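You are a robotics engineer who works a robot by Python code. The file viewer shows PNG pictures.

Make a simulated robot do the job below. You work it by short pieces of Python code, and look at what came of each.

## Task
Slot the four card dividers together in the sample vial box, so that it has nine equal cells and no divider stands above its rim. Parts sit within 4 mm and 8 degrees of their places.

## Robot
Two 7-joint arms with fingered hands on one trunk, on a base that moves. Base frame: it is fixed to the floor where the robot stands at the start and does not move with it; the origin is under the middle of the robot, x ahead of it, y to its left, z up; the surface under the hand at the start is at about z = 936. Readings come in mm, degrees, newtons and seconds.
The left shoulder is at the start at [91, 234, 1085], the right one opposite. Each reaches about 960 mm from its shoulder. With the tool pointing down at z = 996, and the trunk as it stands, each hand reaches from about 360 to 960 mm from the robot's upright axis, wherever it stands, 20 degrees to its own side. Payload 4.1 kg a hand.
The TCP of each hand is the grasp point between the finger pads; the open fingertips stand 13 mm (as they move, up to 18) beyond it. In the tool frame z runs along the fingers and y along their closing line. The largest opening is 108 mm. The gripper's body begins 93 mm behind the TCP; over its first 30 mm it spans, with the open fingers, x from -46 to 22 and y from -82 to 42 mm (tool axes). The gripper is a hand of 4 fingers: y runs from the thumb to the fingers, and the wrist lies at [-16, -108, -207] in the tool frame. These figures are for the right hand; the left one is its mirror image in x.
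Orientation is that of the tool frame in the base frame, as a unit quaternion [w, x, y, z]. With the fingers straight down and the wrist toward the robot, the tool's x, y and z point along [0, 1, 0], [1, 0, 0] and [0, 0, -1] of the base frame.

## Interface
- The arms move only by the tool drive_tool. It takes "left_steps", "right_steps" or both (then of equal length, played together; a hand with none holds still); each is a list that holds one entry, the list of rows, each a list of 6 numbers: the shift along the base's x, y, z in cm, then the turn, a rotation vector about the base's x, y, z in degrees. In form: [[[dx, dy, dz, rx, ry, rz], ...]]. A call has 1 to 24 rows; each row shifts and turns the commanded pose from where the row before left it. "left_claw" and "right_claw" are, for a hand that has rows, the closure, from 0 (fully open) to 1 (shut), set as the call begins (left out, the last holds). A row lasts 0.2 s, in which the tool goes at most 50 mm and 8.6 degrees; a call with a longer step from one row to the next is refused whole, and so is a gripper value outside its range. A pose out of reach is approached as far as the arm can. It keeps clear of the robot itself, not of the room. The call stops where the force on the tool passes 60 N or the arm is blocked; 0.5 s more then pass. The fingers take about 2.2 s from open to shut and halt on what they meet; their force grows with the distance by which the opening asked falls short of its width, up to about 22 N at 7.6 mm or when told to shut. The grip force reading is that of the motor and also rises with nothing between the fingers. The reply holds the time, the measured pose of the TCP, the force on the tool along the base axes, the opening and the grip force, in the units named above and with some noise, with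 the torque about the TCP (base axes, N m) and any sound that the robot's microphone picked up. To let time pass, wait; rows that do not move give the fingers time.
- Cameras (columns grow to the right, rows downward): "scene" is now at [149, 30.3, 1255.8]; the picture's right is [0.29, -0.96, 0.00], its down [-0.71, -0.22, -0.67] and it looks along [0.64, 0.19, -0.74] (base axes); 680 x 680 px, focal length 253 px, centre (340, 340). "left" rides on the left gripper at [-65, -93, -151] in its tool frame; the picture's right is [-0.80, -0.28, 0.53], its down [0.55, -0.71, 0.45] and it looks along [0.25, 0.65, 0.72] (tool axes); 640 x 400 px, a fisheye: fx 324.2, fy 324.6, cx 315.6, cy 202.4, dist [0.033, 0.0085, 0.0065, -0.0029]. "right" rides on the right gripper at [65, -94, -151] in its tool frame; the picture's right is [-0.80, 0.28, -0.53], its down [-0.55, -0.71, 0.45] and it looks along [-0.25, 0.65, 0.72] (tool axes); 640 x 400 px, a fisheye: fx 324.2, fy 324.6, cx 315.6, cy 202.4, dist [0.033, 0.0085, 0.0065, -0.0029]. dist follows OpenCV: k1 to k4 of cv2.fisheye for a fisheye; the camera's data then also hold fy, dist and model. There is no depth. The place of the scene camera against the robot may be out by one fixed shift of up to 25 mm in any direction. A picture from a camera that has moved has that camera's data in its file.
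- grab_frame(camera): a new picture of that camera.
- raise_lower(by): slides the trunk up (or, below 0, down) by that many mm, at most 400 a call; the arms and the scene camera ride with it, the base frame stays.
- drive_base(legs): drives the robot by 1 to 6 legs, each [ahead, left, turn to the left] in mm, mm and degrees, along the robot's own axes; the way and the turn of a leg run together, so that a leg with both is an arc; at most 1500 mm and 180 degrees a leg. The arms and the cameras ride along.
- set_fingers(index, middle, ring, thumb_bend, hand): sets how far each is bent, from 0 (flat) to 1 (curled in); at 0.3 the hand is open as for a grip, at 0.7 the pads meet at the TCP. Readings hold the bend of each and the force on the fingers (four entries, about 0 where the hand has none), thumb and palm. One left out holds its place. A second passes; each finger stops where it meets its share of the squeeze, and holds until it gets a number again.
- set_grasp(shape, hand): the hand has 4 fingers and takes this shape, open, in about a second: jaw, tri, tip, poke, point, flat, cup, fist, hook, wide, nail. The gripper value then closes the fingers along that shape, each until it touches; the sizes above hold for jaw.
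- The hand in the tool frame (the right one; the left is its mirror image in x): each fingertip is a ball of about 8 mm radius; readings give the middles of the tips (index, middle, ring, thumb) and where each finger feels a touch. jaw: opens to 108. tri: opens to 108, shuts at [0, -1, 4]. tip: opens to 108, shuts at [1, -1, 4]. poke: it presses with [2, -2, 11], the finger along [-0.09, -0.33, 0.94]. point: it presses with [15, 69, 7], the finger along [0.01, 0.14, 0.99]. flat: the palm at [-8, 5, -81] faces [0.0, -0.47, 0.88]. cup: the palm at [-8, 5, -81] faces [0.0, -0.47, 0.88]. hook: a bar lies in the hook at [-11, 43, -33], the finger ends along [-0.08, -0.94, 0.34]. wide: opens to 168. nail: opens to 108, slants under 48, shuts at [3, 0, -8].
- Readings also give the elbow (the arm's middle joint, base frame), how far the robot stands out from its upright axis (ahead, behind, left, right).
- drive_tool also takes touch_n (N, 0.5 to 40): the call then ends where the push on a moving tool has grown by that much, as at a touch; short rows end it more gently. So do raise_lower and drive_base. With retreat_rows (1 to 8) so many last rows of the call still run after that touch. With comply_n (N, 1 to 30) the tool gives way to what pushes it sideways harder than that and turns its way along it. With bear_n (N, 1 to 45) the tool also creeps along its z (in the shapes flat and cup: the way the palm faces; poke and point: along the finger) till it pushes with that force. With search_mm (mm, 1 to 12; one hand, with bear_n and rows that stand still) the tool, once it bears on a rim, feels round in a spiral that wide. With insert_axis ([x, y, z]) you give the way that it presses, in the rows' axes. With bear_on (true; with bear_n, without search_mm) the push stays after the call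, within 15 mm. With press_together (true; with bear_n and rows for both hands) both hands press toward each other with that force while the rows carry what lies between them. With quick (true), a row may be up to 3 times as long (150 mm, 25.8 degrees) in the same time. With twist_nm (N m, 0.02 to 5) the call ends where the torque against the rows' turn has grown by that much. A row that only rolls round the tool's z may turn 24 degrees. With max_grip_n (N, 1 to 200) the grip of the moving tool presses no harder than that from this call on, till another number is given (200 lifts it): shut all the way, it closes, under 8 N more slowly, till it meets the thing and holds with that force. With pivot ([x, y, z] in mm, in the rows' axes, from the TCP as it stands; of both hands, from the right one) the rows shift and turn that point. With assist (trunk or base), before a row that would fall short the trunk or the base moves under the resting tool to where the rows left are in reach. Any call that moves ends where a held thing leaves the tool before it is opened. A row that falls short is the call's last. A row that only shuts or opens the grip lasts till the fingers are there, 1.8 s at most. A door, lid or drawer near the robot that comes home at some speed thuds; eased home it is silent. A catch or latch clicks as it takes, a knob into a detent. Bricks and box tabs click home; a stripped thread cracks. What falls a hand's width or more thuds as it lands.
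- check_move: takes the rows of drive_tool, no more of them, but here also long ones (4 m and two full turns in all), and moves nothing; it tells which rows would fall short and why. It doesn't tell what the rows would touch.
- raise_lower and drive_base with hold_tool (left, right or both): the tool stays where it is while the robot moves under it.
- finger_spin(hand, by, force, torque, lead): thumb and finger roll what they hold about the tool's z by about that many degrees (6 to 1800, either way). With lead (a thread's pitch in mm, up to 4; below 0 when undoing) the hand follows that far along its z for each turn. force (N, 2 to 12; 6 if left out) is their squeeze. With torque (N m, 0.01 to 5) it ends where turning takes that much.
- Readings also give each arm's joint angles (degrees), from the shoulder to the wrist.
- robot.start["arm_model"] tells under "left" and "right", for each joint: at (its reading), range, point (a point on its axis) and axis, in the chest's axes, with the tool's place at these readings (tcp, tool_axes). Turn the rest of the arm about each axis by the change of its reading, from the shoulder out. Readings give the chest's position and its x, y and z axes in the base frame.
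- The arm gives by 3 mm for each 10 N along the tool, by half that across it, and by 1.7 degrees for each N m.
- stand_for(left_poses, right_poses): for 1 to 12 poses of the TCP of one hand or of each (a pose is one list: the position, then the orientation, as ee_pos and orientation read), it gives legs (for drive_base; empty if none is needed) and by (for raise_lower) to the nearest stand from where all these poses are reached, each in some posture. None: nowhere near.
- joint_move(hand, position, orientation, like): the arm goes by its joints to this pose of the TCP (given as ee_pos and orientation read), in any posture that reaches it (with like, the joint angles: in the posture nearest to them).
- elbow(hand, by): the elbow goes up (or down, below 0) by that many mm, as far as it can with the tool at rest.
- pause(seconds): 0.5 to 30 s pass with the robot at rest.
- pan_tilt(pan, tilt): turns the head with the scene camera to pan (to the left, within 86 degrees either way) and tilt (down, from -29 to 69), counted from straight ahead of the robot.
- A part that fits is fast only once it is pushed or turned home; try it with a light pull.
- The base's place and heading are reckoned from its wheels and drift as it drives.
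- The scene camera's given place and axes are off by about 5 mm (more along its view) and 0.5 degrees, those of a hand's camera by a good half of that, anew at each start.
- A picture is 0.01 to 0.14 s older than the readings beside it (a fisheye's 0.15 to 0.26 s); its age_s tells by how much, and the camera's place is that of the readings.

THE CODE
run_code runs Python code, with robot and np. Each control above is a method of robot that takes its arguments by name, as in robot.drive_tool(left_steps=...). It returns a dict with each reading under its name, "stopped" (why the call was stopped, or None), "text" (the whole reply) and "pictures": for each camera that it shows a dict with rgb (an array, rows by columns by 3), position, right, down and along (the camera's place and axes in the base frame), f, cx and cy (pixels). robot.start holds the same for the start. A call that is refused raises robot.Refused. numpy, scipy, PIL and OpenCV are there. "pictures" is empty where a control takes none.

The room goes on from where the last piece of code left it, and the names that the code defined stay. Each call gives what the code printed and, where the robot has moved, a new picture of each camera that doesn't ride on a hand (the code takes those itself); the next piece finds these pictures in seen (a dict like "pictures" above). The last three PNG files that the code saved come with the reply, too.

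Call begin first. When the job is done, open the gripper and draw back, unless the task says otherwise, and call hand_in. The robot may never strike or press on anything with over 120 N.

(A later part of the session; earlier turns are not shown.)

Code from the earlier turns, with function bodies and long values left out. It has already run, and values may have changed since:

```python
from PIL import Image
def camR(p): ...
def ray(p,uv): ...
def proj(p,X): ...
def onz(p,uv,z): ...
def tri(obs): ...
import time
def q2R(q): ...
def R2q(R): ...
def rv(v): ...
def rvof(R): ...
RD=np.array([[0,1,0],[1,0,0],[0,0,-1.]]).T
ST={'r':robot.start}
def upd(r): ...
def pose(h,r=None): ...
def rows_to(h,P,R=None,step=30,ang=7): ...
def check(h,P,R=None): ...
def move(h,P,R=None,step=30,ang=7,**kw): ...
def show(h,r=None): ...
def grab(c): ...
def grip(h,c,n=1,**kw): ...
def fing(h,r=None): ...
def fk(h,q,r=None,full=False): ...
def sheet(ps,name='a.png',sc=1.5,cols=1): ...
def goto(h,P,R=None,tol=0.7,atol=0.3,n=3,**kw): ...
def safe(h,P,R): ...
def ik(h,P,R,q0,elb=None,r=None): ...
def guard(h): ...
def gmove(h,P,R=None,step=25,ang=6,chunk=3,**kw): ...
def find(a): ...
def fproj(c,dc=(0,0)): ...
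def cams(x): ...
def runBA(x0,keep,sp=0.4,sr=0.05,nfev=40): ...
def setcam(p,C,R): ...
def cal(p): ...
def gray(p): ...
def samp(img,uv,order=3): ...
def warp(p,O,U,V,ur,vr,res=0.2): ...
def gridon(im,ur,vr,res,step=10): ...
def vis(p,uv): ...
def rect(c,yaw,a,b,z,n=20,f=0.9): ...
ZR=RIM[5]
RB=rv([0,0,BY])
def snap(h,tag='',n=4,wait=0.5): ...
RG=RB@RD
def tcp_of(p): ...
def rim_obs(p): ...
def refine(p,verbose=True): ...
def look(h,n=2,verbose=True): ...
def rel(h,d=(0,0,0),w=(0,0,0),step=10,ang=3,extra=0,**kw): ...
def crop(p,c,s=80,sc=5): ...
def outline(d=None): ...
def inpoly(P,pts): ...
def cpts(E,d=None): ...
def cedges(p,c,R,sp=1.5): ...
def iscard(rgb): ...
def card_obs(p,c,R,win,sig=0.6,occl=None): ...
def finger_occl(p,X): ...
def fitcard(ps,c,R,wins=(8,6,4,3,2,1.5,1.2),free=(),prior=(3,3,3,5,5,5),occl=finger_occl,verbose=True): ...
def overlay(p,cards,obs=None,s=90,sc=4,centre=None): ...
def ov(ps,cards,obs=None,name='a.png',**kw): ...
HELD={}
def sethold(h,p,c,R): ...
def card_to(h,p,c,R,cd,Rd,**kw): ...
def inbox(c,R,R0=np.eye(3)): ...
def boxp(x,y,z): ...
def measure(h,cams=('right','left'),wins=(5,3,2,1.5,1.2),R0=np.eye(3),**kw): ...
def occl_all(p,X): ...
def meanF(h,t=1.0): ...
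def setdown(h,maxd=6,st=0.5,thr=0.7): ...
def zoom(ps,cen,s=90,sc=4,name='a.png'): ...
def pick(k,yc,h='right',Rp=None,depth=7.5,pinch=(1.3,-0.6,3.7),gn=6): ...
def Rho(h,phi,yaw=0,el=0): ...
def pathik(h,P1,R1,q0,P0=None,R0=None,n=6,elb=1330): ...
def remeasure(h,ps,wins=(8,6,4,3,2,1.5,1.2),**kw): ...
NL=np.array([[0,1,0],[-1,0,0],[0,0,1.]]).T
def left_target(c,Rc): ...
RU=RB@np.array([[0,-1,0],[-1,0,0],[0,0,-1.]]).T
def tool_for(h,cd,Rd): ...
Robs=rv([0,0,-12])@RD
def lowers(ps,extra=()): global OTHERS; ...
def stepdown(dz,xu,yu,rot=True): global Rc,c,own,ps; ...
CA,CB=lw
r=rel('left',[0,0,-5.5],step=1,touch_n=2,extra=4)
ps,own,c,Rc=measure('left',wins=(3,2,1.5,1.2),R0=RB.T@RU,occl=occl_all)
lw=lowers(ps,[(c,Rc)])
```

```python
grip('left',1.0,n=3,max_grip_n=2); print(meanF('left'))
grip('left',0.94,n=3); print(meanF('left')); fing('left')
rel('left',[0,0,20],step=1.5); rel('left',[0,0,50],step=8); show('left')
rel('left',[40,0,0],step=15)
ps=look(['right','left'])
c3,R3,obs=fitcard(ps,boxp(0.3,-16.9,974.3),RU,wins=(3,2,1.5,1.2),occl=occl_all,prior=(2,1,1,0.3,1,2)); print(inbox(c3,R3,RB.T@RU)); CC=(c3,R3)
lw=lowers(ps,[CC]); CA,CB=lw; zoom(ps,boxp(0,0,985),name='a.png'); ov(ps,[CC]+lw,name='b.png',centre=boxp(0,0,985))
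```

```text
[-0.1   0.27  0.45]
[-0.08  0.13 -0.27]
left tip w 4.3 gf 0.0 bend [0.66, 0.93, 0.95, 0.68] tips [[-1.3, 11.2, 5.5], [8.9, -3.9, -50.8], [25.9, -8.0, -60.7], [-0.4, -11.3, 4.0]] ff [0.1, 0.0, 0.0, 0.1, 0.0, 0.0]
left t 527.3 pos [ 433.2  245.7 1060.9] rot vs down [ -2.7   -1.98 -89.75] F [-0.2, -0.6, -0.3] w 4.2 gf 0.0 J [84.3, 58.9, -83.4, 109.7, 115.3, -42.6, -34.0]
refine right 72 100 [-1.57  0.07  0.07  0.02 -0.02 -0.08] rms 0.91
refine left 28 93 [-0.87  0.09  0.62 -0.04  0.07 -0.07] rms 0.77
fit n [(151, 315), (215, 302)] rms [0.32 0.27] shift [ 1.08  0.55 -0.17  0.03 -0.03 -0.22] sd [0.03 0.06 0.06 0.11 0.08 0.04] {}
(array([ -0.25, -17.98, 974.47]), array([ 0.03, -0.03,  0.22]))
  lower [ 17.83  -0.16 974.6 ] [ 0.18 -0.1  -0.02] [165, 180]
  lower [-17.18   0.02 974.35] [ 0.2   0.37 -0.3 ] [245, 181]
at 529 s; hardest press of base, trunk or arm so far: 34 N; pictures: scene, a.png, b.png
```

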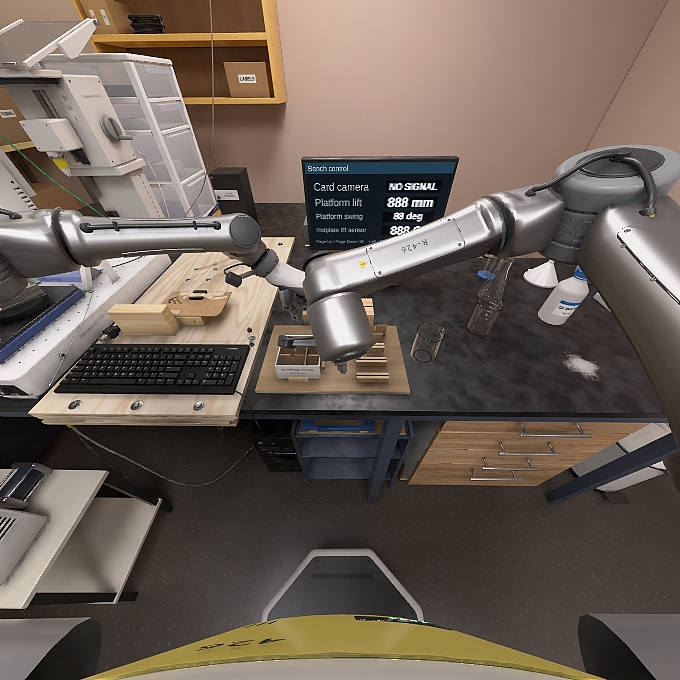

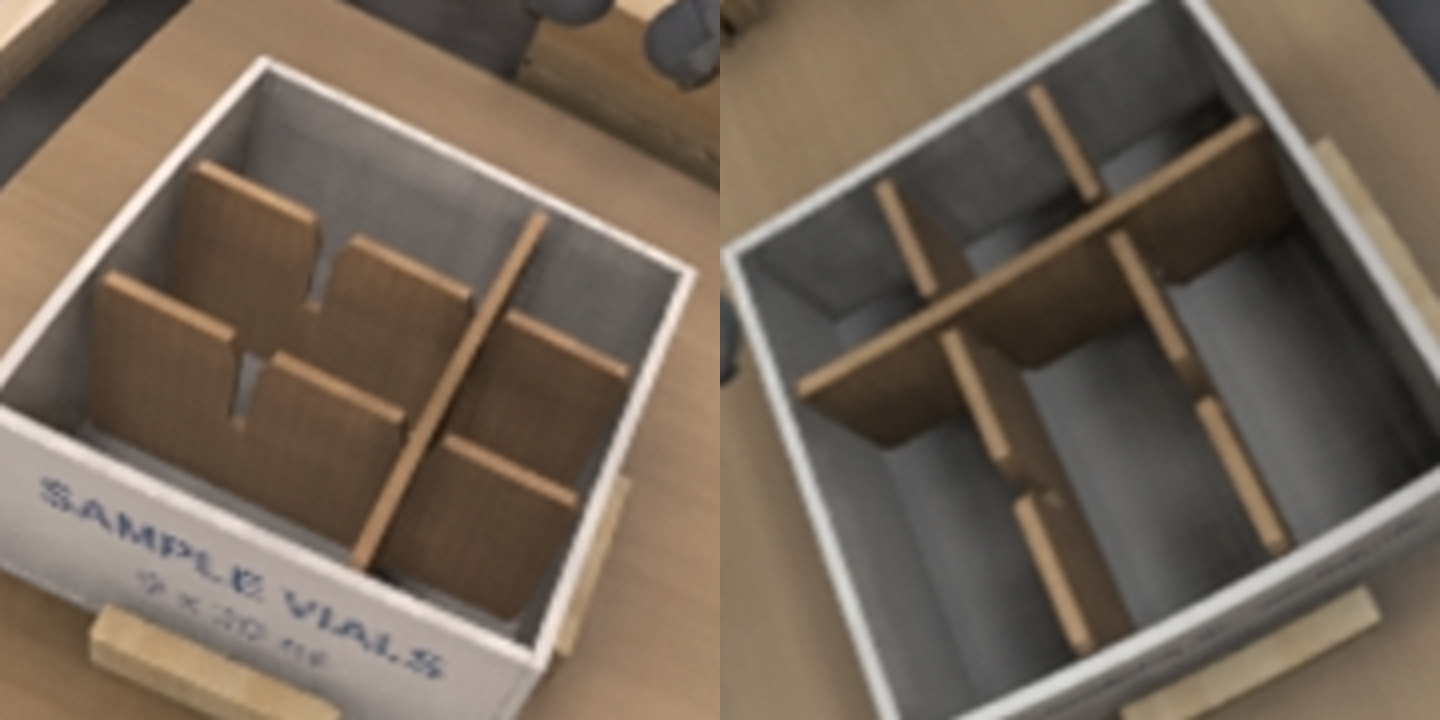

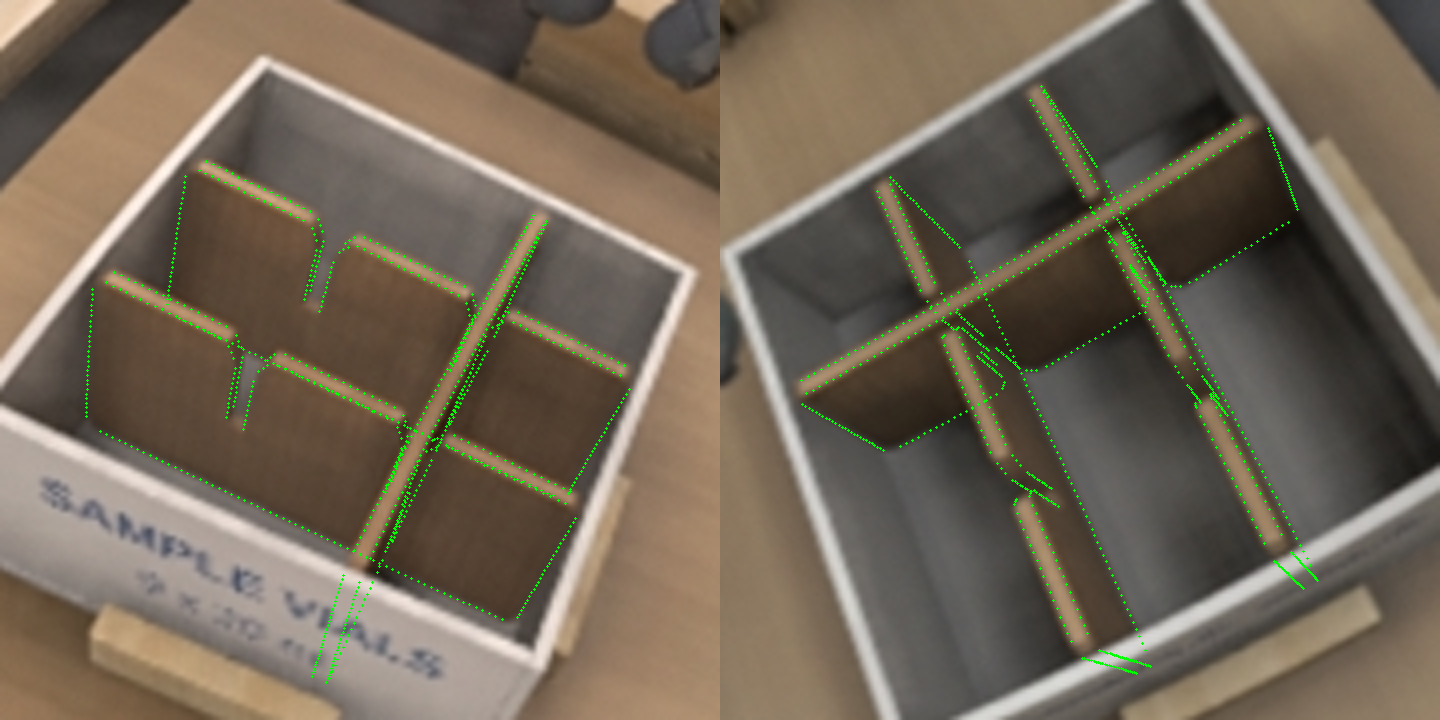

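```python
OTHERS=[CA,CB,CC]
gmove('left',[470,300,1150]); gmove('left',[470,340,1180],rv([0,0,-30])@RD); show('left')
gmove('right',[400,100,1070],RG)
q=pick(3,75.7)
r=rel('right',[0,0,25],step=4); r=rel('right',[0,0,70],step=10); show('right'); fing('right')
q=look('right'); zoom([q],tcp_of(q)[0],100,4)
```

```text
left t 534.7 pos [ 469.4  340.2 1177.8] rot vs down [  0.     0.33 -29.74] F [-0.1, 0.1, -0.1] w 4.2 gf 0.1 J [99.2, 73.8, -94.4, 124.0, 73.5, -46.9, 51.4]
refine right 137 20 [-1.48  0.27  0.25  0.03  0.01  0.05] rms 0.73
[-1.36 -0.74 26.51] [-0.09  0.02 -0.19]
right t 543.4 pos [529.1  73.5 989.3] rot vs down [ 0.08 -3.65 -0.73] F [-0.7, 0.0, 0.0] w 20.6 gf 0.0 J [86.3, 44.3, -91.0, 92.7, -129.4, 60.2, -96.3]
refine right 119 15 [-0.46  0.27 -0.4  -0.03  0.04  0.04] rms 0.75
[ 0.34 -0.13 -0.35]
right tip w 3.1 gf 6.3 bend [0.7, 1.0, 1.0, 0.68] tips [[2.8, 6.0, 3.9], [-8.8, -2.1, -62.8], [-27.5, -4.9, -69.9], [0.6, -9.8, 2.3]] ff [4.6, 0.1, 0.0, 0.0, 4.6, 0.0]
right t 548.0 pos [529.5  74.  990. ] rot vs down [ 0.08 -3.65 -0.73] F [0.5, 0.1, 0.2] w 3.1 gf 6.3 J [86.3, 44.2, -90.9, 92.7, -129.3, 60.2, -96.3]
refine right 132 15 [-0.78  0.4  -0.51 -0.04  0.05  0.03] rms 0.82
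right t 552.5 pos [ 530.    74.3 1085.1] rot vs down [ 0.08 -3.65 -0.73] F [0.1, 0.3, -0.6] w 3.2 gf 5.3 J [93.5, 48.7, -87.8, 94.9, -119.7, 64.1, -102.4]
right tip w 3.2 gf 5.3 bend [0.7, 1.0, 1.0, 0.68] tips [[2.8, 6.0, 3.9], [-8.8, -2.1, -62.8], [-27.5, -4.9, -69.9], [0.6, -9.8, 2.3]] ff [4.5, 0.1, 0.0, 0.0, 4.5, 0.1]
refine right 163 33 [-0.74 -0.07  0.17 -0.04 -0.01  0.01] rms 0.68
at 554 s; hardest press of base, trunk or arm so far: 34 N; pictures: scene, a.png
```

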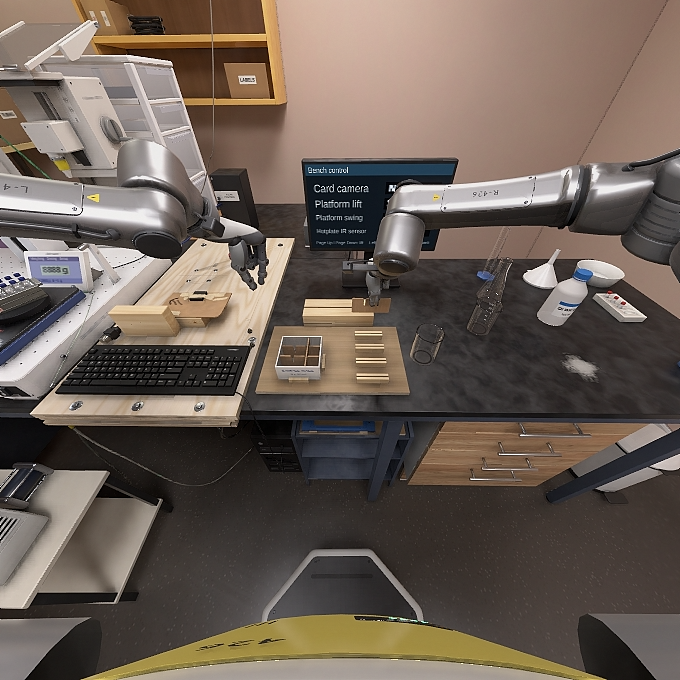

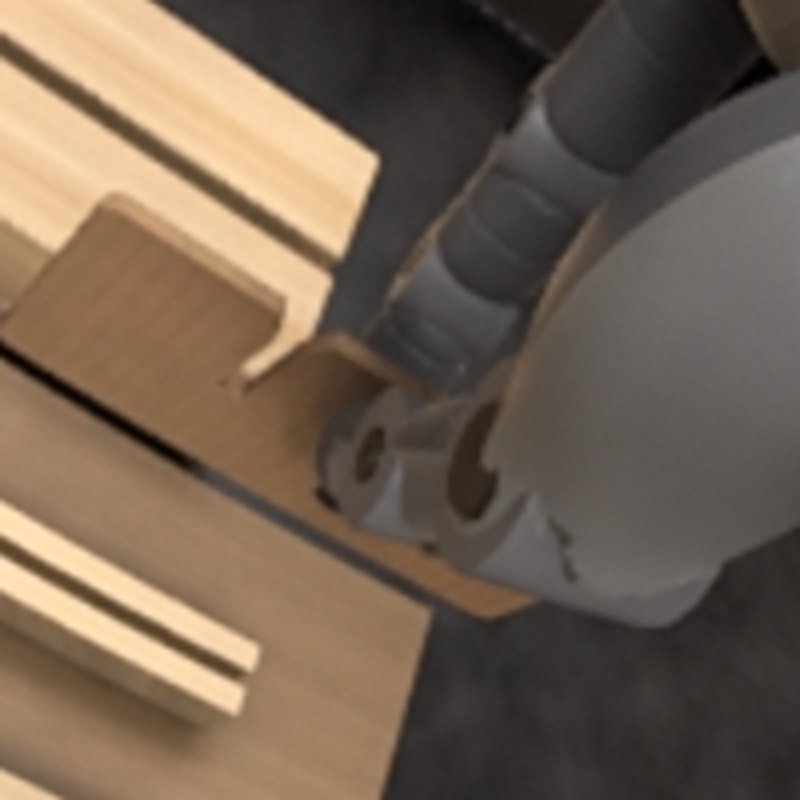

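```python
gmove('right',[470,110,1180]); gmove('right',[470,130,1180],Rho('right',90),ang=5); show('right'); fing('right')
gmove('left',[470,330,1180],Rho('left',90),ang=5); show('left'); print(ST['r']['left_elbow'])
grip('left',0.8); fing('left')
gmove('left',[470,230,1186],rv([7,0,0])@Rho('left',90)); show('left')
HELD['right']=(np.array([2.0,-2.5,17.5]),rv([3.5,0.3,-1.0])@RD)
ps=look(['right','left']); c,Rc=remeasure('right',ps)
```

```text
right t 565.7 pos [ 469.5  129.6 1179.4] rot vs down [ 68.81  69.4  -69.79] F [0.3, 0.9, 0.2] w 3.2 gf 6.1 J [65.6, 56.5, -63.4, 89.0, -52.6, 54.5, -60.8]
right tip w 3.2 gf 6.1 bend [0.7, 1.0, 1.0, 0.68] tips [[2.8, 6.0, 3.9], [-8.8, -2.1, -62.8], [-27.5, -4.9, -69.9], [0.6, -9.8, 2.3]] ff [4.5, 0.0, 0.0, 0.1, 4.5, 0.0]
left t 576.9 pos [ 470.2  332.2 1178.3] rot vs down [-69.24  68.85  69.43] F [-0.2, -0.9, 0.1] w 4.2 gf 0.1 J [82.6, 75.4, -81.0, 101.0, 147.8, -52.1, 111.0]
[157.3, 695.7, 1380.1]
left tip w 17.3 gf 0.1 bend [0.61, 0.93, 0.95, 0.64] tips [[0.7, 18.0, 5.3], [8.9, -3.9, -50.8], [25.9, -8.0, -60.7], [0.8, -19.1, 3.3]] ff [0.1, 0.0, 0.1, 0.0, 0.1, 0.0]
left t 584.6 pos [ 468.5  229.5 1185.3] rot vs down [-64.17  64.55  72.3 ] F [0.5, 1.0, 0.4] w 17.4 gf 0.1 J [92.9, 66.4, -87.8, 107.2, 137.0, -43.2, 129.2]
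refine right 19 56 [ 0.11 -0.31 -0.28 -0.04 -0.01  0.06] rms 0.85
refine left 50 63 [-0.73  0.04  1.12 -0.14  0.01  0.04] rms 0.96
fit n [(156, 332), (257, 329)] rms [0.67 0.31] shift [-0.44  1.19  0.99  1.66 -0.55  0.77] sd [0.02 0.03 0.04 0.08 0.08 0.04] {}
in hand [ 3.17 -2.9  16.48] [ 2.96  1.99 -1.72]
at 586 s; hardest press of base, trunk or arm so far: 34 N; pictures: scene, a.png
```

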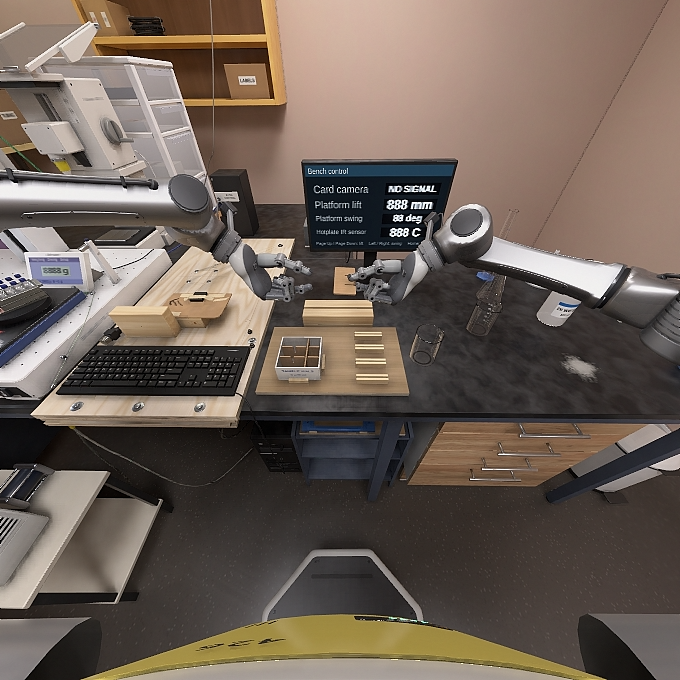

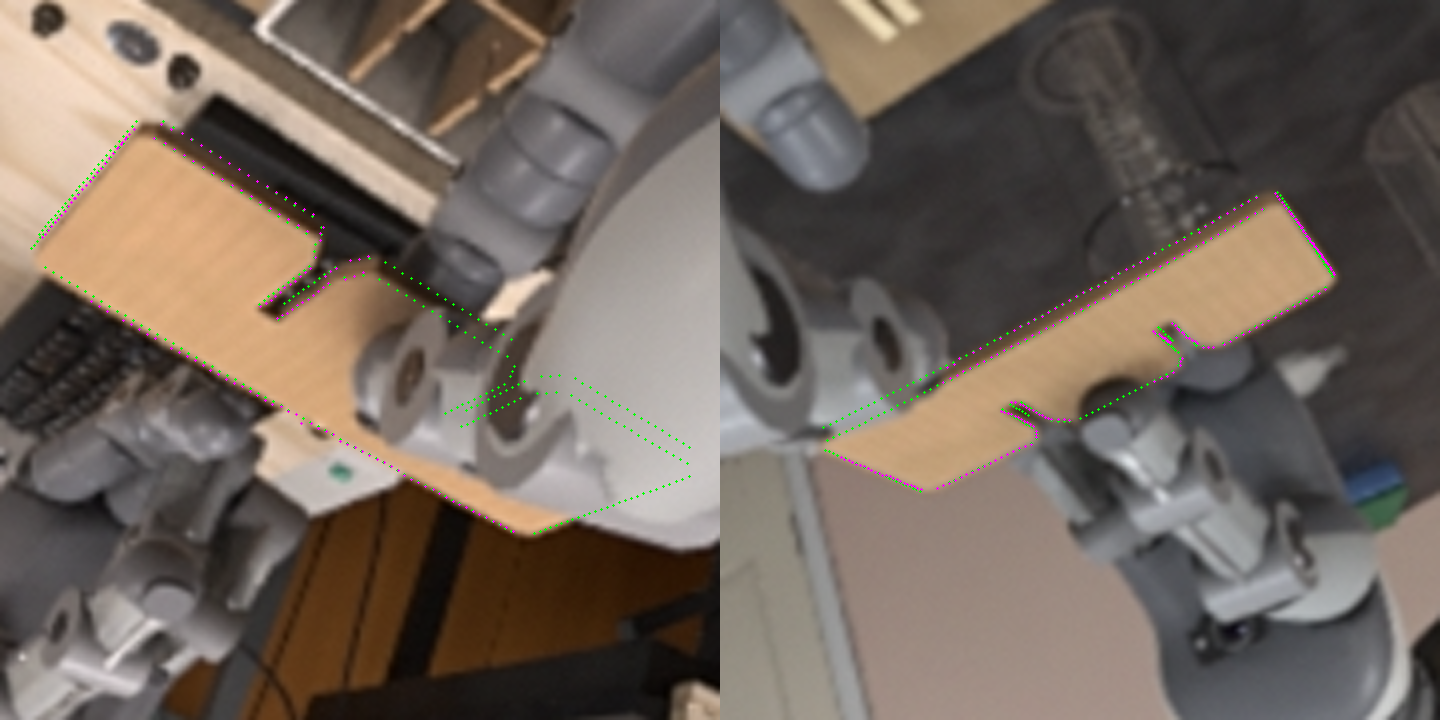

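```python
Pt,Rt=left_target(c,Rc); P,R=tcp_of(ps[1])
rel('left',Pt-28*Rt[:,2]-P,rvof(Rt@R.T),step=8,ang=2); show('left')
ps=look(['right','left']); c,Rc=remeasure('right',ps,wins=(3,2,1.5,1.2))
Pt,Rt=left_target(c,Rc); P,R=tcp_of(ps[1]); print(R.T@(Pt-P),rvof(Rt@R.T))
r=rel('left',Pt-P+0.5*Rt[:,2],rvof(Rt@R.T),step=3,touch_n=2.5); show('left'); fing('left'); fing('right')
ps=look(['right','left']); c,Rc=remeasure('right',ps,wins=(2,1.5,1.2))
Pt,Rt=left_target(c,Rc); P,R=tcp_of(ps[1]); print(R.T@(Pt-P),rvof(Rt@R.T))
s=grab('scene'); Image.fromarray(crop(s,proj(s,c)[0],60,7)).save('b.png')
```

```text
left t 587.2 pos [ 473.4  193.  1186. ] rot vs down [-63.42  64.19  70.15] F [-0.2, 0.5, 0.3] w 17.4 gf 0.0 J [95.2, 62.1, -88.2, 105.8, 136.0, -42.0, 130.9]
refine right 27 56 [-0.03 -0.23 -0.03 -0.01  0.01  0.06] rms 0.97
refine left 36 67 [ 0.16 -0.98  0.06 -0.13  0.03  0.1 ] rms 0.88
fit n [(154, 332), (189, 331)] rms [0.57 0.45] shift [ 0.21 -0.44 -0.6  -0.49  0.91 -0.39] sd [0.03 0.03 0.04 0.09 0.09 0.04] {}
in hand [ 2.76 -2.71 17.11] [ 3.87  1.48 -1.35]
[ 1.02 -0.15 27.11] [0.77 0.29 0.47]
left t 590.8 pos [ 471.3  165.5 1181.8] rot vs down [-62.73  63.31  71.  ] F [0.2, 0.3, 0.6] w 17.4 gf 0.0 J [97.3, 59.1, -90.2, 106.6, 133.5, -39.4, 135.5]
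left tip w 17.4 gf 0.0 bend [0.61, 0.93, 0.95, 0.64] tips [[0.7, 18.0, 5.3], [8.9, -3.9, -50.8], [25.9, -8.0, -60.7], [0.9, -19.5, 4.2]] ff [0.0, 0.0, 0.0, 0.1, 0.0, 0.1]
right tip w 2.3 gf 6.1 bend [0.7, 1.0, 1.0, 0.68] tips [[2.8, 6.0, 3.9], [-8.6, -2.7, -64.0], [-28.2, -4.5, -71.3], [1.1, -8.9, 1.8]] ff [4.6, 0.0, 0.1, 0.0, 4.6, 0.0]
refine right 27 56 [ 0.12 -0.15 -0.15 -0.01  0.    0.06] rms 0.98
refine left 35 76 [-0.36 -0.15  0.84 -0.04  0.05 -0.04] rms 0.83
fit n [(161, 332), (130, 331)] rms [0.36 0.77] shift [-0.18 -0.24 -0.63 -0.36  2.66  0.63] sd [0.05 0.03 0.08 0.1  0.1  0.08] {}
in hand [ 2.53 -2.92 17.73] [ 6.52  1.11 -2.03]
[ 0.45 -1.45 -0.55] [ 2.33 -0.52  0.36]
at 592 s; hardest press of base, trunk or arm so far: 34 N; pictures: scene, a.png, b.png
```

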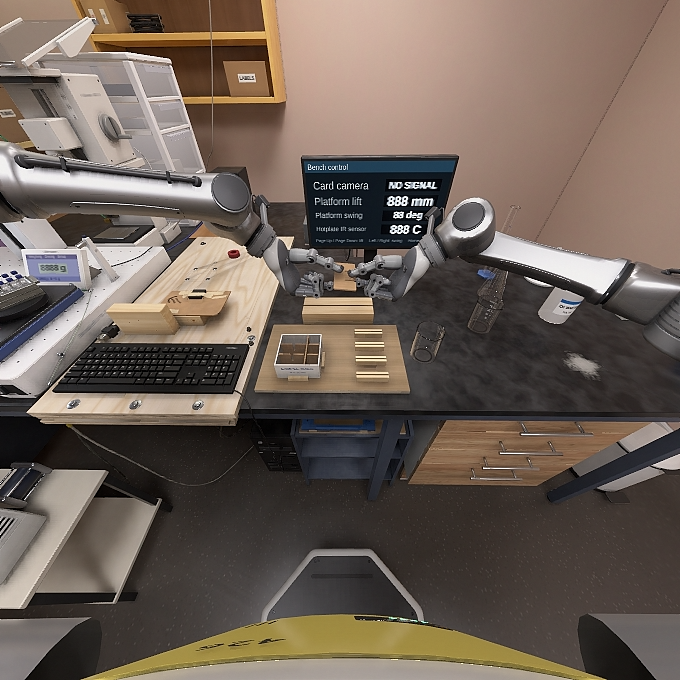

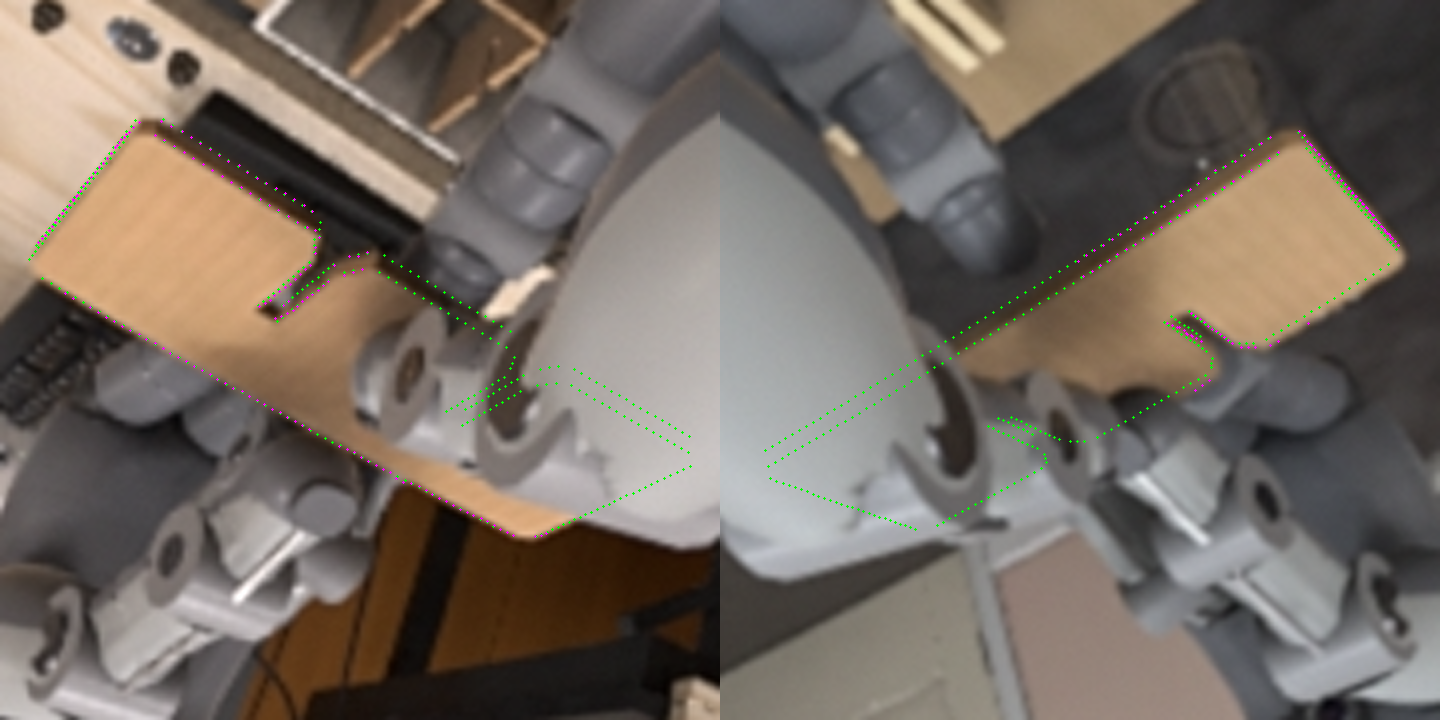

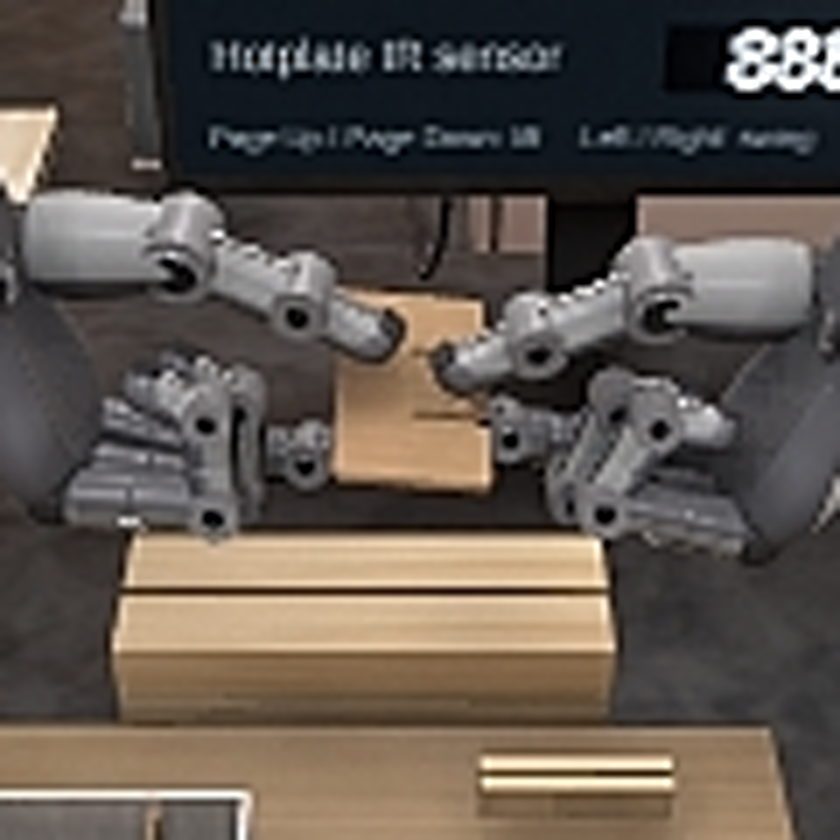

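```python
rel('left',R@np.array([0.2,-0.8,0]))
grip('left',0.88); grip('left',1.0,max_grip_n=6); r=upd(robot.pause(seconds=1.0)); fing('left'); fing('right'); print(r['left_mean force'],r['right_mean force'])
ff=r['left_finger forces']; assert ff[0]>3.5 and ff[4]>3.5
grip('right',0.82,n=2); fing('right'); fing('left')
P,R=pose('right'); rel('right',-45*R[:,2],step=5); fing('left')
HELD['left']=(np.array([-1.3,-1.5,18.0]),rv([4.0,0.3,0.6])@NL)
ps=look(['right','left']); c,Rc=remeasure('left',ps,wins=(4,3,2,1.5,1.2))
```

```text
left tip w 0.2 gf 5.8 bend [0.68, 1.0, 1.0, 0.69] tips [[-2.1, 4.5, 5.3], [9.7, -3.8, -61.8], [26.1, -6.2, -69.9], [-1.0, -8.7, 2.9]] ff [6.0, 0.0, 0.0, 0.0, 5.7, 0.0]
right tip w 2.6 gf 6.3 bend [0.7, 1.0, 1.0, 0.68] tips [[1.5, 6.1, 4.0], [-8.6, -2.7, -64.0], [-28.2, -4.5, -71.3], [0.8, -9.1, 3.1]] ff [4.7, 0.0, 0.1, 0.0, 5.0, 0.0]
[0.06, 0.08, -0.07] [-0.12, -0.09, 0.45]
right tip w 22.7 gf 0.0 bend [0.63, 0.93, 0.95, 0.62] tips [[0.9, 17.3, 4.4], [-9.4, -3.6, -51.2], [-26.9, -6.9, -60.2], [-1.3, -19.6, 3.3]] ff [0.0, 0.0, 0.0, 0.0, 0.1, 0.1]
left tip w 0.2 gf 6.3 bend [0.68, 1.0, 1.0, 0.69] tips [[-2.1, 4.5, 5.3], [9.6, -3.2, -63.6], [26.7, -5.2, -71.2], [-1.0, -8.7, 2.9]] ff [5.8, 0.0, 0.0, 0.0, 5.8, 0.1]
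left tip w 0.2 gf 5.5 bend [0.68, 1.0, 1.0, 0.69] tips [[-2.1, 4.5, 5.3], [9.6, -3.2, -63.6], [26.7, -5.2, -71.2], [-1.0, -8.7, 2.9]] ff [5.9, 0.0, 0.0, 0.0, 5.8, 0.1]
refine right 28 60 [-0.35  0.13 -0.11  0.02  0.02  0.18] rms 0.95
refine left 35 76 [-0.31  0.64  0.08  0.05  0.03  0.02] rms 0.79
fit n [(184, 335), (190, 333)] rms [0.56 0.47] shift [-0.9   0.42  0.74 -0.01 -4.22  1.  ] sd [0.02 0.03 0.04 0.09 0.08 0.04] {}
in hand [-1.71 -2.46 18.68] [8.22 0.28 1.59]
at 600 s; hardest press of base, trunk or arm so far: 34 N; pictures: scene, a.png
```

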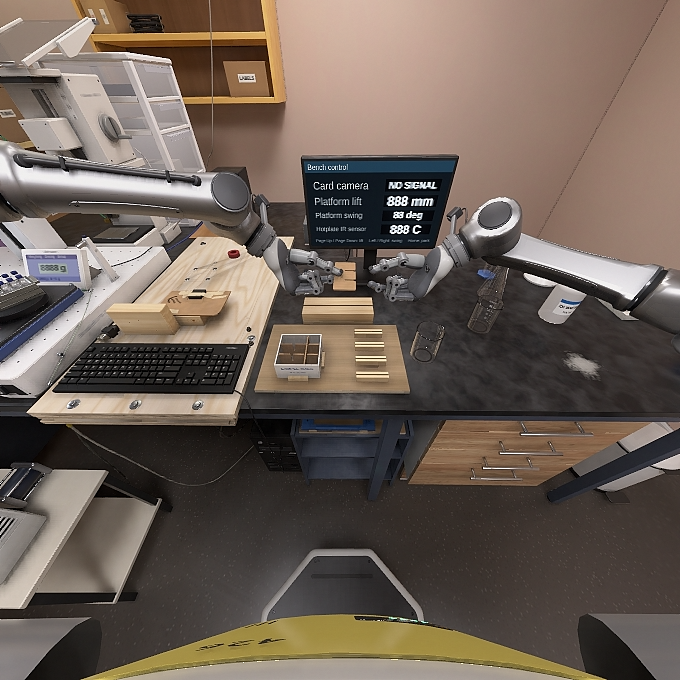

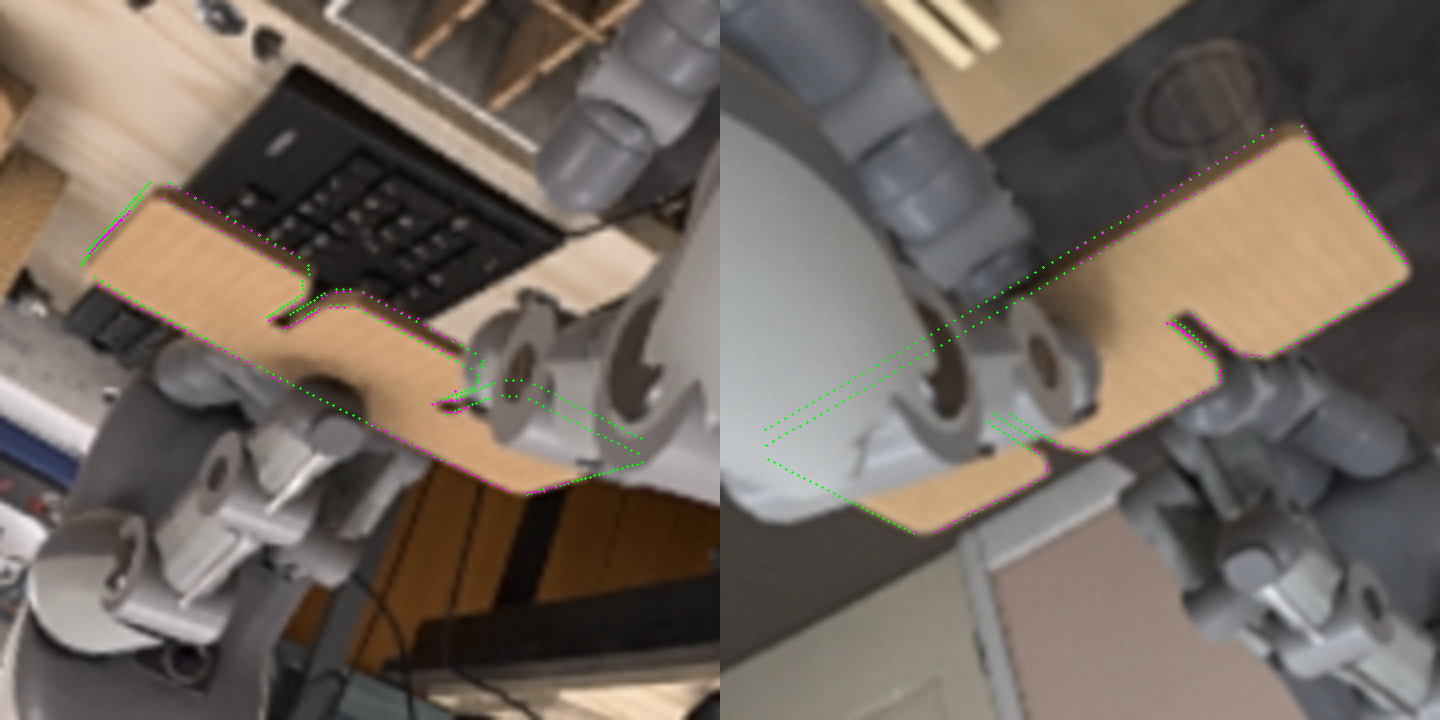

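```python
gmove('right',[460,20,1180]); gmove('right',[450,20,1180],RG,ang=6); show('right')
gmove('left',[470,280,1180]); gmove('left',[460,290,1170],rv([0,0,-20])@RD,ang=5); show('left'); fing('left')
Pt,Rt=tool_for('left',boxp(0.3,17.3,ZR+25+22.5),RU); print(Pt,rvof(Rt@RD.T))
assert safe('left',Pt+[0,0,70],Rt)
gmove('left',Pt+[0,0,70],Rt,ang=5); show('left'); fing('left'); print(ST['r']['left_elbow'])
grip('right',1.0,max_grip_n=3)
gmove('right',[380,70,1120],RG); gmove('right',[345,175,1040],Robs); show('right')
r=move('left',Pt,Rt,step=10); show('left')
ps,own,c,Rc=measure('left',wins=(6,4,3,2,1.5,1.2),R0=RB.T@RU,occl=occl_all)
```

```text
right t 609.8 pos [ 450.8   20.6 1181.9] rot vs down [-0.24  0.24 -0.65] F [-0.2, 0.4, -0.5] w 22.7 gf 0.0 J [92.7, 62.4, -72.1, 108.4, -109.1, 78.4, -110.3]
left t 621.4 pos [ 459.7  290.4 1169.7] rot vs down [  0.16   0.33 -19.79] F [-0.1, 0.2, -0.5] w 0.2 gf 6.4 J [100.2, 67.4, -94.4, 127.0, 64.4, -55.5, 72.7]
left tip w 0.2 gf 6.4 bend [0.69, 1.0, 1.0, 0.69] tips [[-2.2, 2.9, 3.6], [9.6, -3.2, -63.6], [26.7, -5.2, -71.2], [-1.0, -10.2, 3.8]] ff [7.6, 0.0, 0.0, 0.0, 7.5, 0.0]
[ 433.26  280.16 1064.24] [ -6.71  -6.18 -89.08]
left t 626.8 pos [ 432.8  281.8 1137.1] rot vs down [ -7.2   -6.12 -89.36] F [0.4, 0.0, 0.2] w 0.2 gf 6.4 J [85.0, 66.9, -75.3, 109.4, 127.7, -48.9, -41.3]
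left tip w 0.2 gf 6.4 bend [0.68, 1.0, 1.0, 0.69] tips [[-1.1, 6.5, 5.6], [9.6, -3.2, -63.6], [26.7, -5.2, -71.2], [-1.5, -9.2, 2.3]] ff [5.7, 0.0, 0.0, 0.1, 5.6, 0.0]
[202.6, 657.7, 1373.5]
right t 633.2 pos [ 344.8  173.8 1039.1] rot vs down [  0.16   0.16 -12.09] F [-0.2, 0.0, 0.5] w 0.1 gf 3.4 J [88.2, 31.3, -79.2, 114.4, -124.5, 97.6, -67.7]
left t 636.1 pos [ 432.4  280.4 1063.5] rot vs down [ -6.56  -6.2  -88.92] F [-0.1, -0.1, -0.6] w 0.2 gf 5.8 J [80.7, 64.4, -80.2, 109.9, 122.5, -42.0, -42.9]
refine right 89 94 [-1.41 -0.12  0.46 -0.07 -0.03 -0.  ] rms 0.85
refine left 17 78 [-1.12 -0.71  0.28 -0.07  0.1   0.  ] rms 0.8
fit n [(79, 315), (137, 331)] rms [0.62 0.6 ] shift [-0.41 -0.27  2.28  2.4   5.14  2.09] sd [0.05 0.06 0.1  0.2  0.09 0.08] {}
in hand [-1.41 -3.18 20.87] [3.05 2.44 3.86]
in box frame [  -1.1    17.28 1042.76] [-5.   -2.57 -1.82]
at 637 s; hardest press of base, trunk or arm so far: 34 N; pictures: scene, a.png
```

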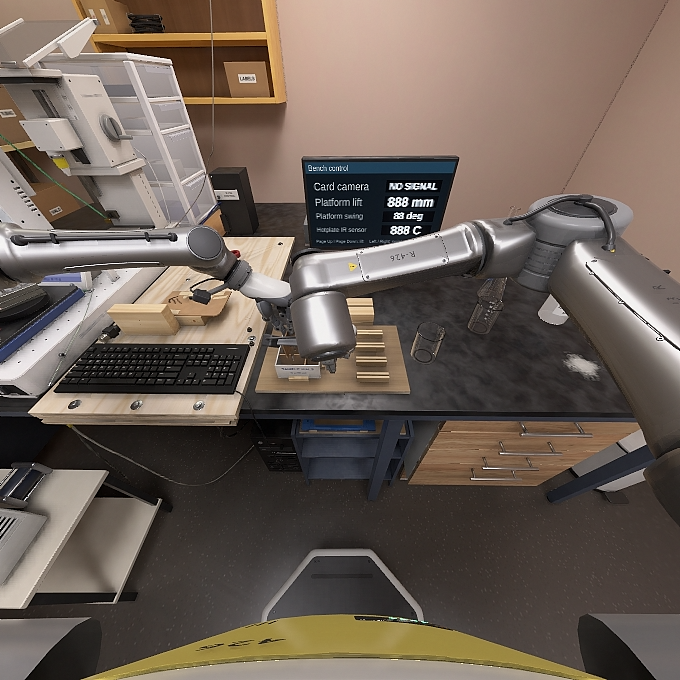

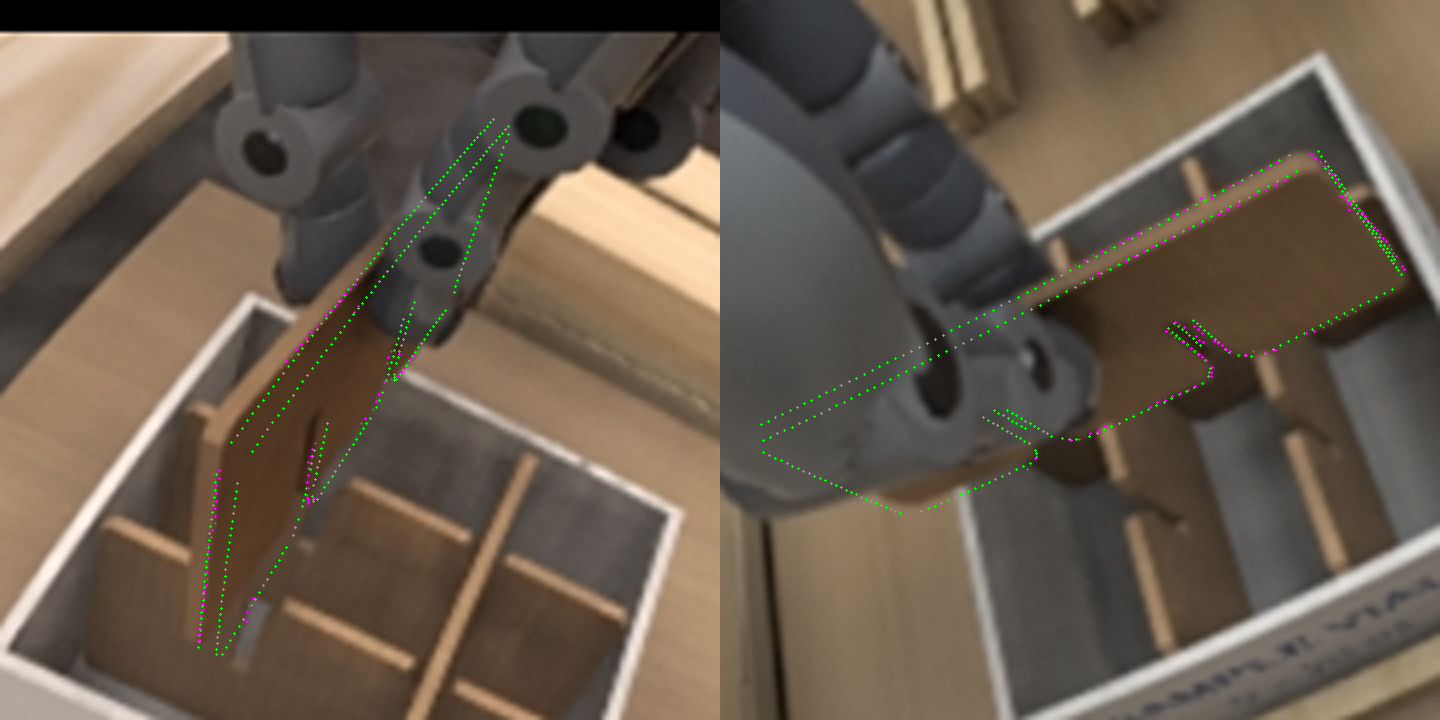

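```python
def score(ps,c,R,occl=occl_all):
    t=0
    for p in ps:
        o=card_obs(p,c,R,1.2,0.6,occl)
        if len(o['E']):
            e=((proj(p,c+cpts(o['E'])@R.T)-o['uv'])*o['nn']).sum(1); t+=(o['w']*np.exp(-0.5*(e/0.4)**2)).sum()
    return t
def multifit(ps,c,R,n=14,sd=(1.5,1,1.2,2,3,3),wins=(5,3,2,1.5,1.2),seed=0):
    rg=np.random.default_rng(seed); res=[]
    for i in range(n):
        x=rg.normal(size=6)*np.array(sd)*(i>0)
        a,b,obs=fitcard(ps,c+R@x[:3],R@rv(x[3:]),wins=wins,occl=occl_all,verbose=False); res.append((score(ps,a,b),a,b,obs))
    res.sort(key=lambda t:-t[0])
    for s,a,b,_ in res[:5]: print(round(s),*inbox(a,b,RB.T@RU))
    return res[0][1:]
t0=time.time()
c,Rc,obs=multifit(ps,c+[0,1.5,0.5],rv([-1,0,-2.5])@Rc); print(time.time()-t0)
sethold('left',own,c,Rc); ov(ps,[(c,Rc)],obs); fing('left')
```

```text
224 [  -1.61   18.48 1045.03] [-5.76 -0.61 -3.87]
224 [  -1.61   18.48 1045.04] [-5.77 -0.63 -3.86]
224 [  -1.61   18.49 1045.04] [-5.76 -0.62 -3.87]
224 [  -1.62   18.48 1045.04] [-5.77 -0.63 -3.86]
223 [  -1.61   18.49 1045.04] [-5.76 -0.63 -3.86]
32.53685522079468
in hand [-1.9  -4.07 18.45] [2.32 0.33 5.76]
left tip w 0.2 gf 5.8 bend [0.69, 1.0, 1.0, 0.69] tips [[-2.4, 2.7, 4.3], [9.6, -3.2, -63.6], [26.7, -5.2, -71.2], [-1.3, -11.2, 4.7]] ff [7.7, 0.1, 0.0, 0.1, 7.5, 0.1]
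at 637 s; hardest press of base, trunk or arm so far: 34 N; pictures: a.png
```

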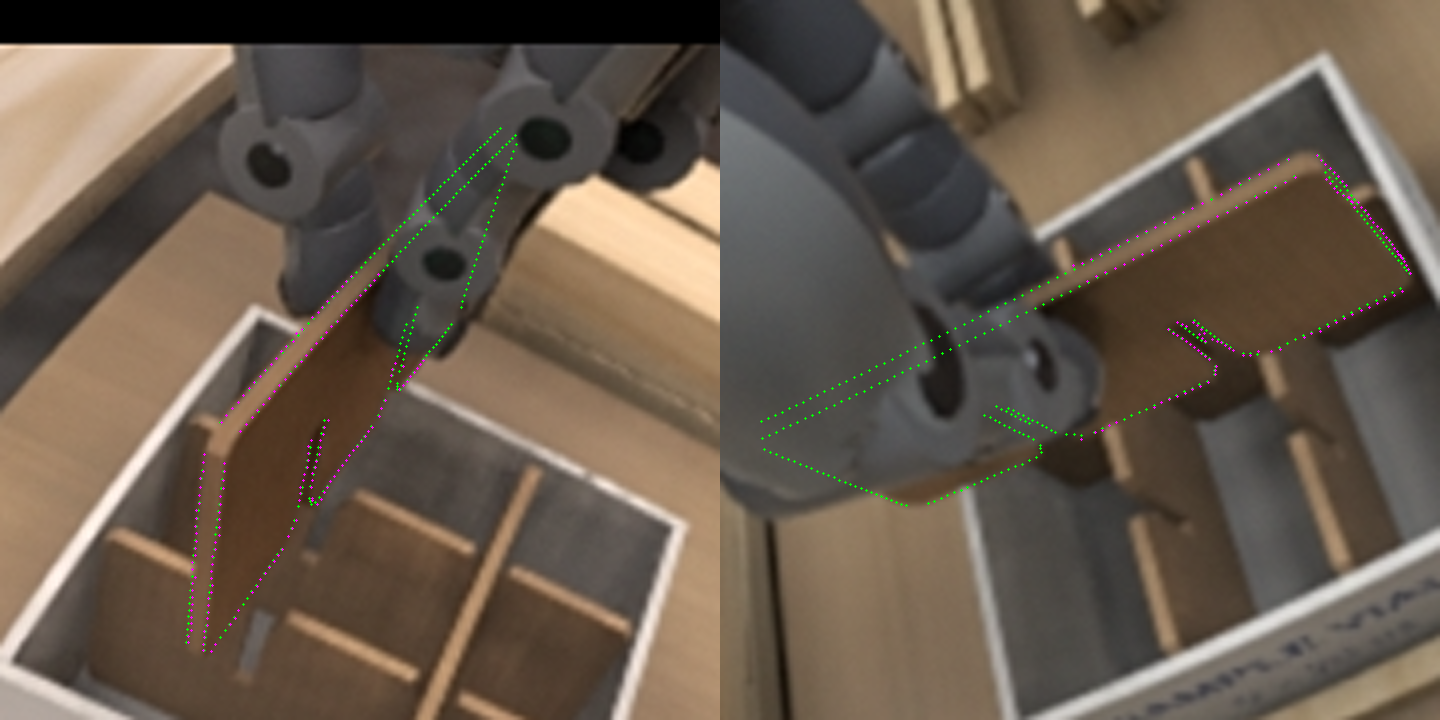

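```python
ims=[]
for i in range(8):
    r=upd(robot.pause(seconds=0.7)); print(r['clock'],r['left_fingertips'][0],r['left_fingertips'][3],r['left_finger forces'],r['left_gripper_force'],r['left_bend'])
    ims.append(grab('left'))
g0=ims[0]['rgb'][200:330,300:440].astype(float)
print([round(float(np.abs(p['rgb'][200:330,300:440]-g0).mean()),2) for p in ims])
print(r['text'])
```

```text
637.8 [-2.4, 2.7, 4.3] [-0.7, -11.6, 3.6] [7.7, 0.0, 0.0, 0.1, 7.5, 0.0] 6.4 [0.69, 1.0, 1.0, 0.68]
638.5 [-2.4, 2.7, 4.3] [-1.4, -11.6, 3.3] [8.1, 0.0, 0.0, 0.0, 8.2, 0.0] 6.3 [0.68, 1.0, 1.0, 0.69]
639.2 [-2.4, 2.7, 4.3] [-1.4, -11.6, 3.3] [7.8, 0.1, 0.1, 0.1, 7.9, 0.1] 5.6 [0.69, 1.0, 1.0, 0.7]
639.9 [-2.4, 2.7, 4.3] [-1.4, -11.6, 3.3] [7.9, 0.1, 0.1, 0.0, 7.8, 0.0] 6.0 [0.69, 1.0, 1.0, 0.7]
640.6 [-2.4, 2.7, 4.3] [-1.4, -11.6, 3.3] [7.5, 0.0, 0.0, 0.0, 7.5, 0.1] 5.8 [0.69, 1.0, 1.0, 0.69]
641.3 [-2.4, 2.7, 4.3] [-1.4, -11.6, 3.3] [7.8, 0.1, 0.0, 0.0, 7.8, 0.0] 6.5 [0.68, 1.0, 1.0, 0.69]
642.0 [-2.4, 2.7, 4.3] [-1.2, -10.2, 2.9] [8.0, 0.1, 0.0, 0.0, 8.0, 0.0] 6.3 [0.68, 1.0, 1.0, 0.69]
642.7 [-1.9, 3.5, 3.9] [-0.2, -11.4, 4.1] [8.0, 0.1, 0.0, 0.0, 7.9, 0.0] 6.3 [0.68, 1.0, 1.0, 0.7]
[0.0, 2.52, 2.36, 8.33, 5.72, 2.32, 1.29, 5.77]
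clock: 642.7
left_ee_pos: [432.4, 280.5, 1063.6]
left_orientation: [0.071, 0.997, 0.008, -0.002]
left_wrist_force: [-0.3, -0.7, 0.1]
left_mean force: [-0.3, 0.03, -0.25]
left_wrist_torque: [0.02, -0.01, 0.03]
left_grip_width: 0.2
left_gripper_force: 6.3
left_shape: tip
left_bend: [0.68, 1.0, 1.0, 0.7]
left_finger forces: [8.0, 0.1, 0.0, 0.0, 7.9, 0.0]
left_fingertips: [[-1.9, 3.5, 3.9], [9.6, -3.2, -63.6], [26.7, -5.2, -71.2], [-0.2, -11.4, 4.1]]
left_touch: [[-0.4, -0.8, 4.4], -, -, [-1.3, -3.7, 3.8]]
left_joint angles: [80.7, 64.4, -80.2, 109.9, 122.5, -42.0, -42.9]
left_elbow: [213.2, 654.2, 1347.8]
right_ee_pos: [345.3, 173.8, 1038.9]
right_orientation: [-0.002, 0.778, 0.629, -0.001]
right_wrist_force: [0.7, 0.1, 0.5]
right_mean force: [0.14, 0.0, -0.1]
right_wrist_torque: [0.01, 0.02, -0.03]
right_grip_width: 0.1
right_gripper_force: 3.3
right_shape: tip
right_bend: [0.69, 0.97, 0.98, 0.7]
right_finger forces: [0.1, 0.2, 0.1, 0.0, 0.0, 0.1]
right_fingertips: [[1.8, 3.6, 4.7], [-9.1, -3.1, -56.5], [-26.8, -5.9, -65.6], [0.8, -8.3, 2.8]]
right_joint angles: [88.4, 31.3, -79.1, 114.5, -124.3, 97.7, -67.7]
right_elbow: [313.0, -133.4, 1324.8]
trunk travel left (down, up): [-796.0, 144.0]
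robot x, y, heading: [-160.9, 160.1, -0.2]
stands out: [658.0, 289.0, 571.0, 357.0]
chest position: [-153.1, 160.6, 1288.6]
chest axes: [[1.0, 0.0025, -0.0045], [-0.0025, 1.0, -0.001], [0.0045, 0.0011, 1.0]]
head pan, tilt: [0.1, 45.0]
hardest press of base, trunk or arm so far: 34 N
stops so far: 1
at 643 s; hardest press of base, trunk or arm so far: 34 N; pictures: scene
```

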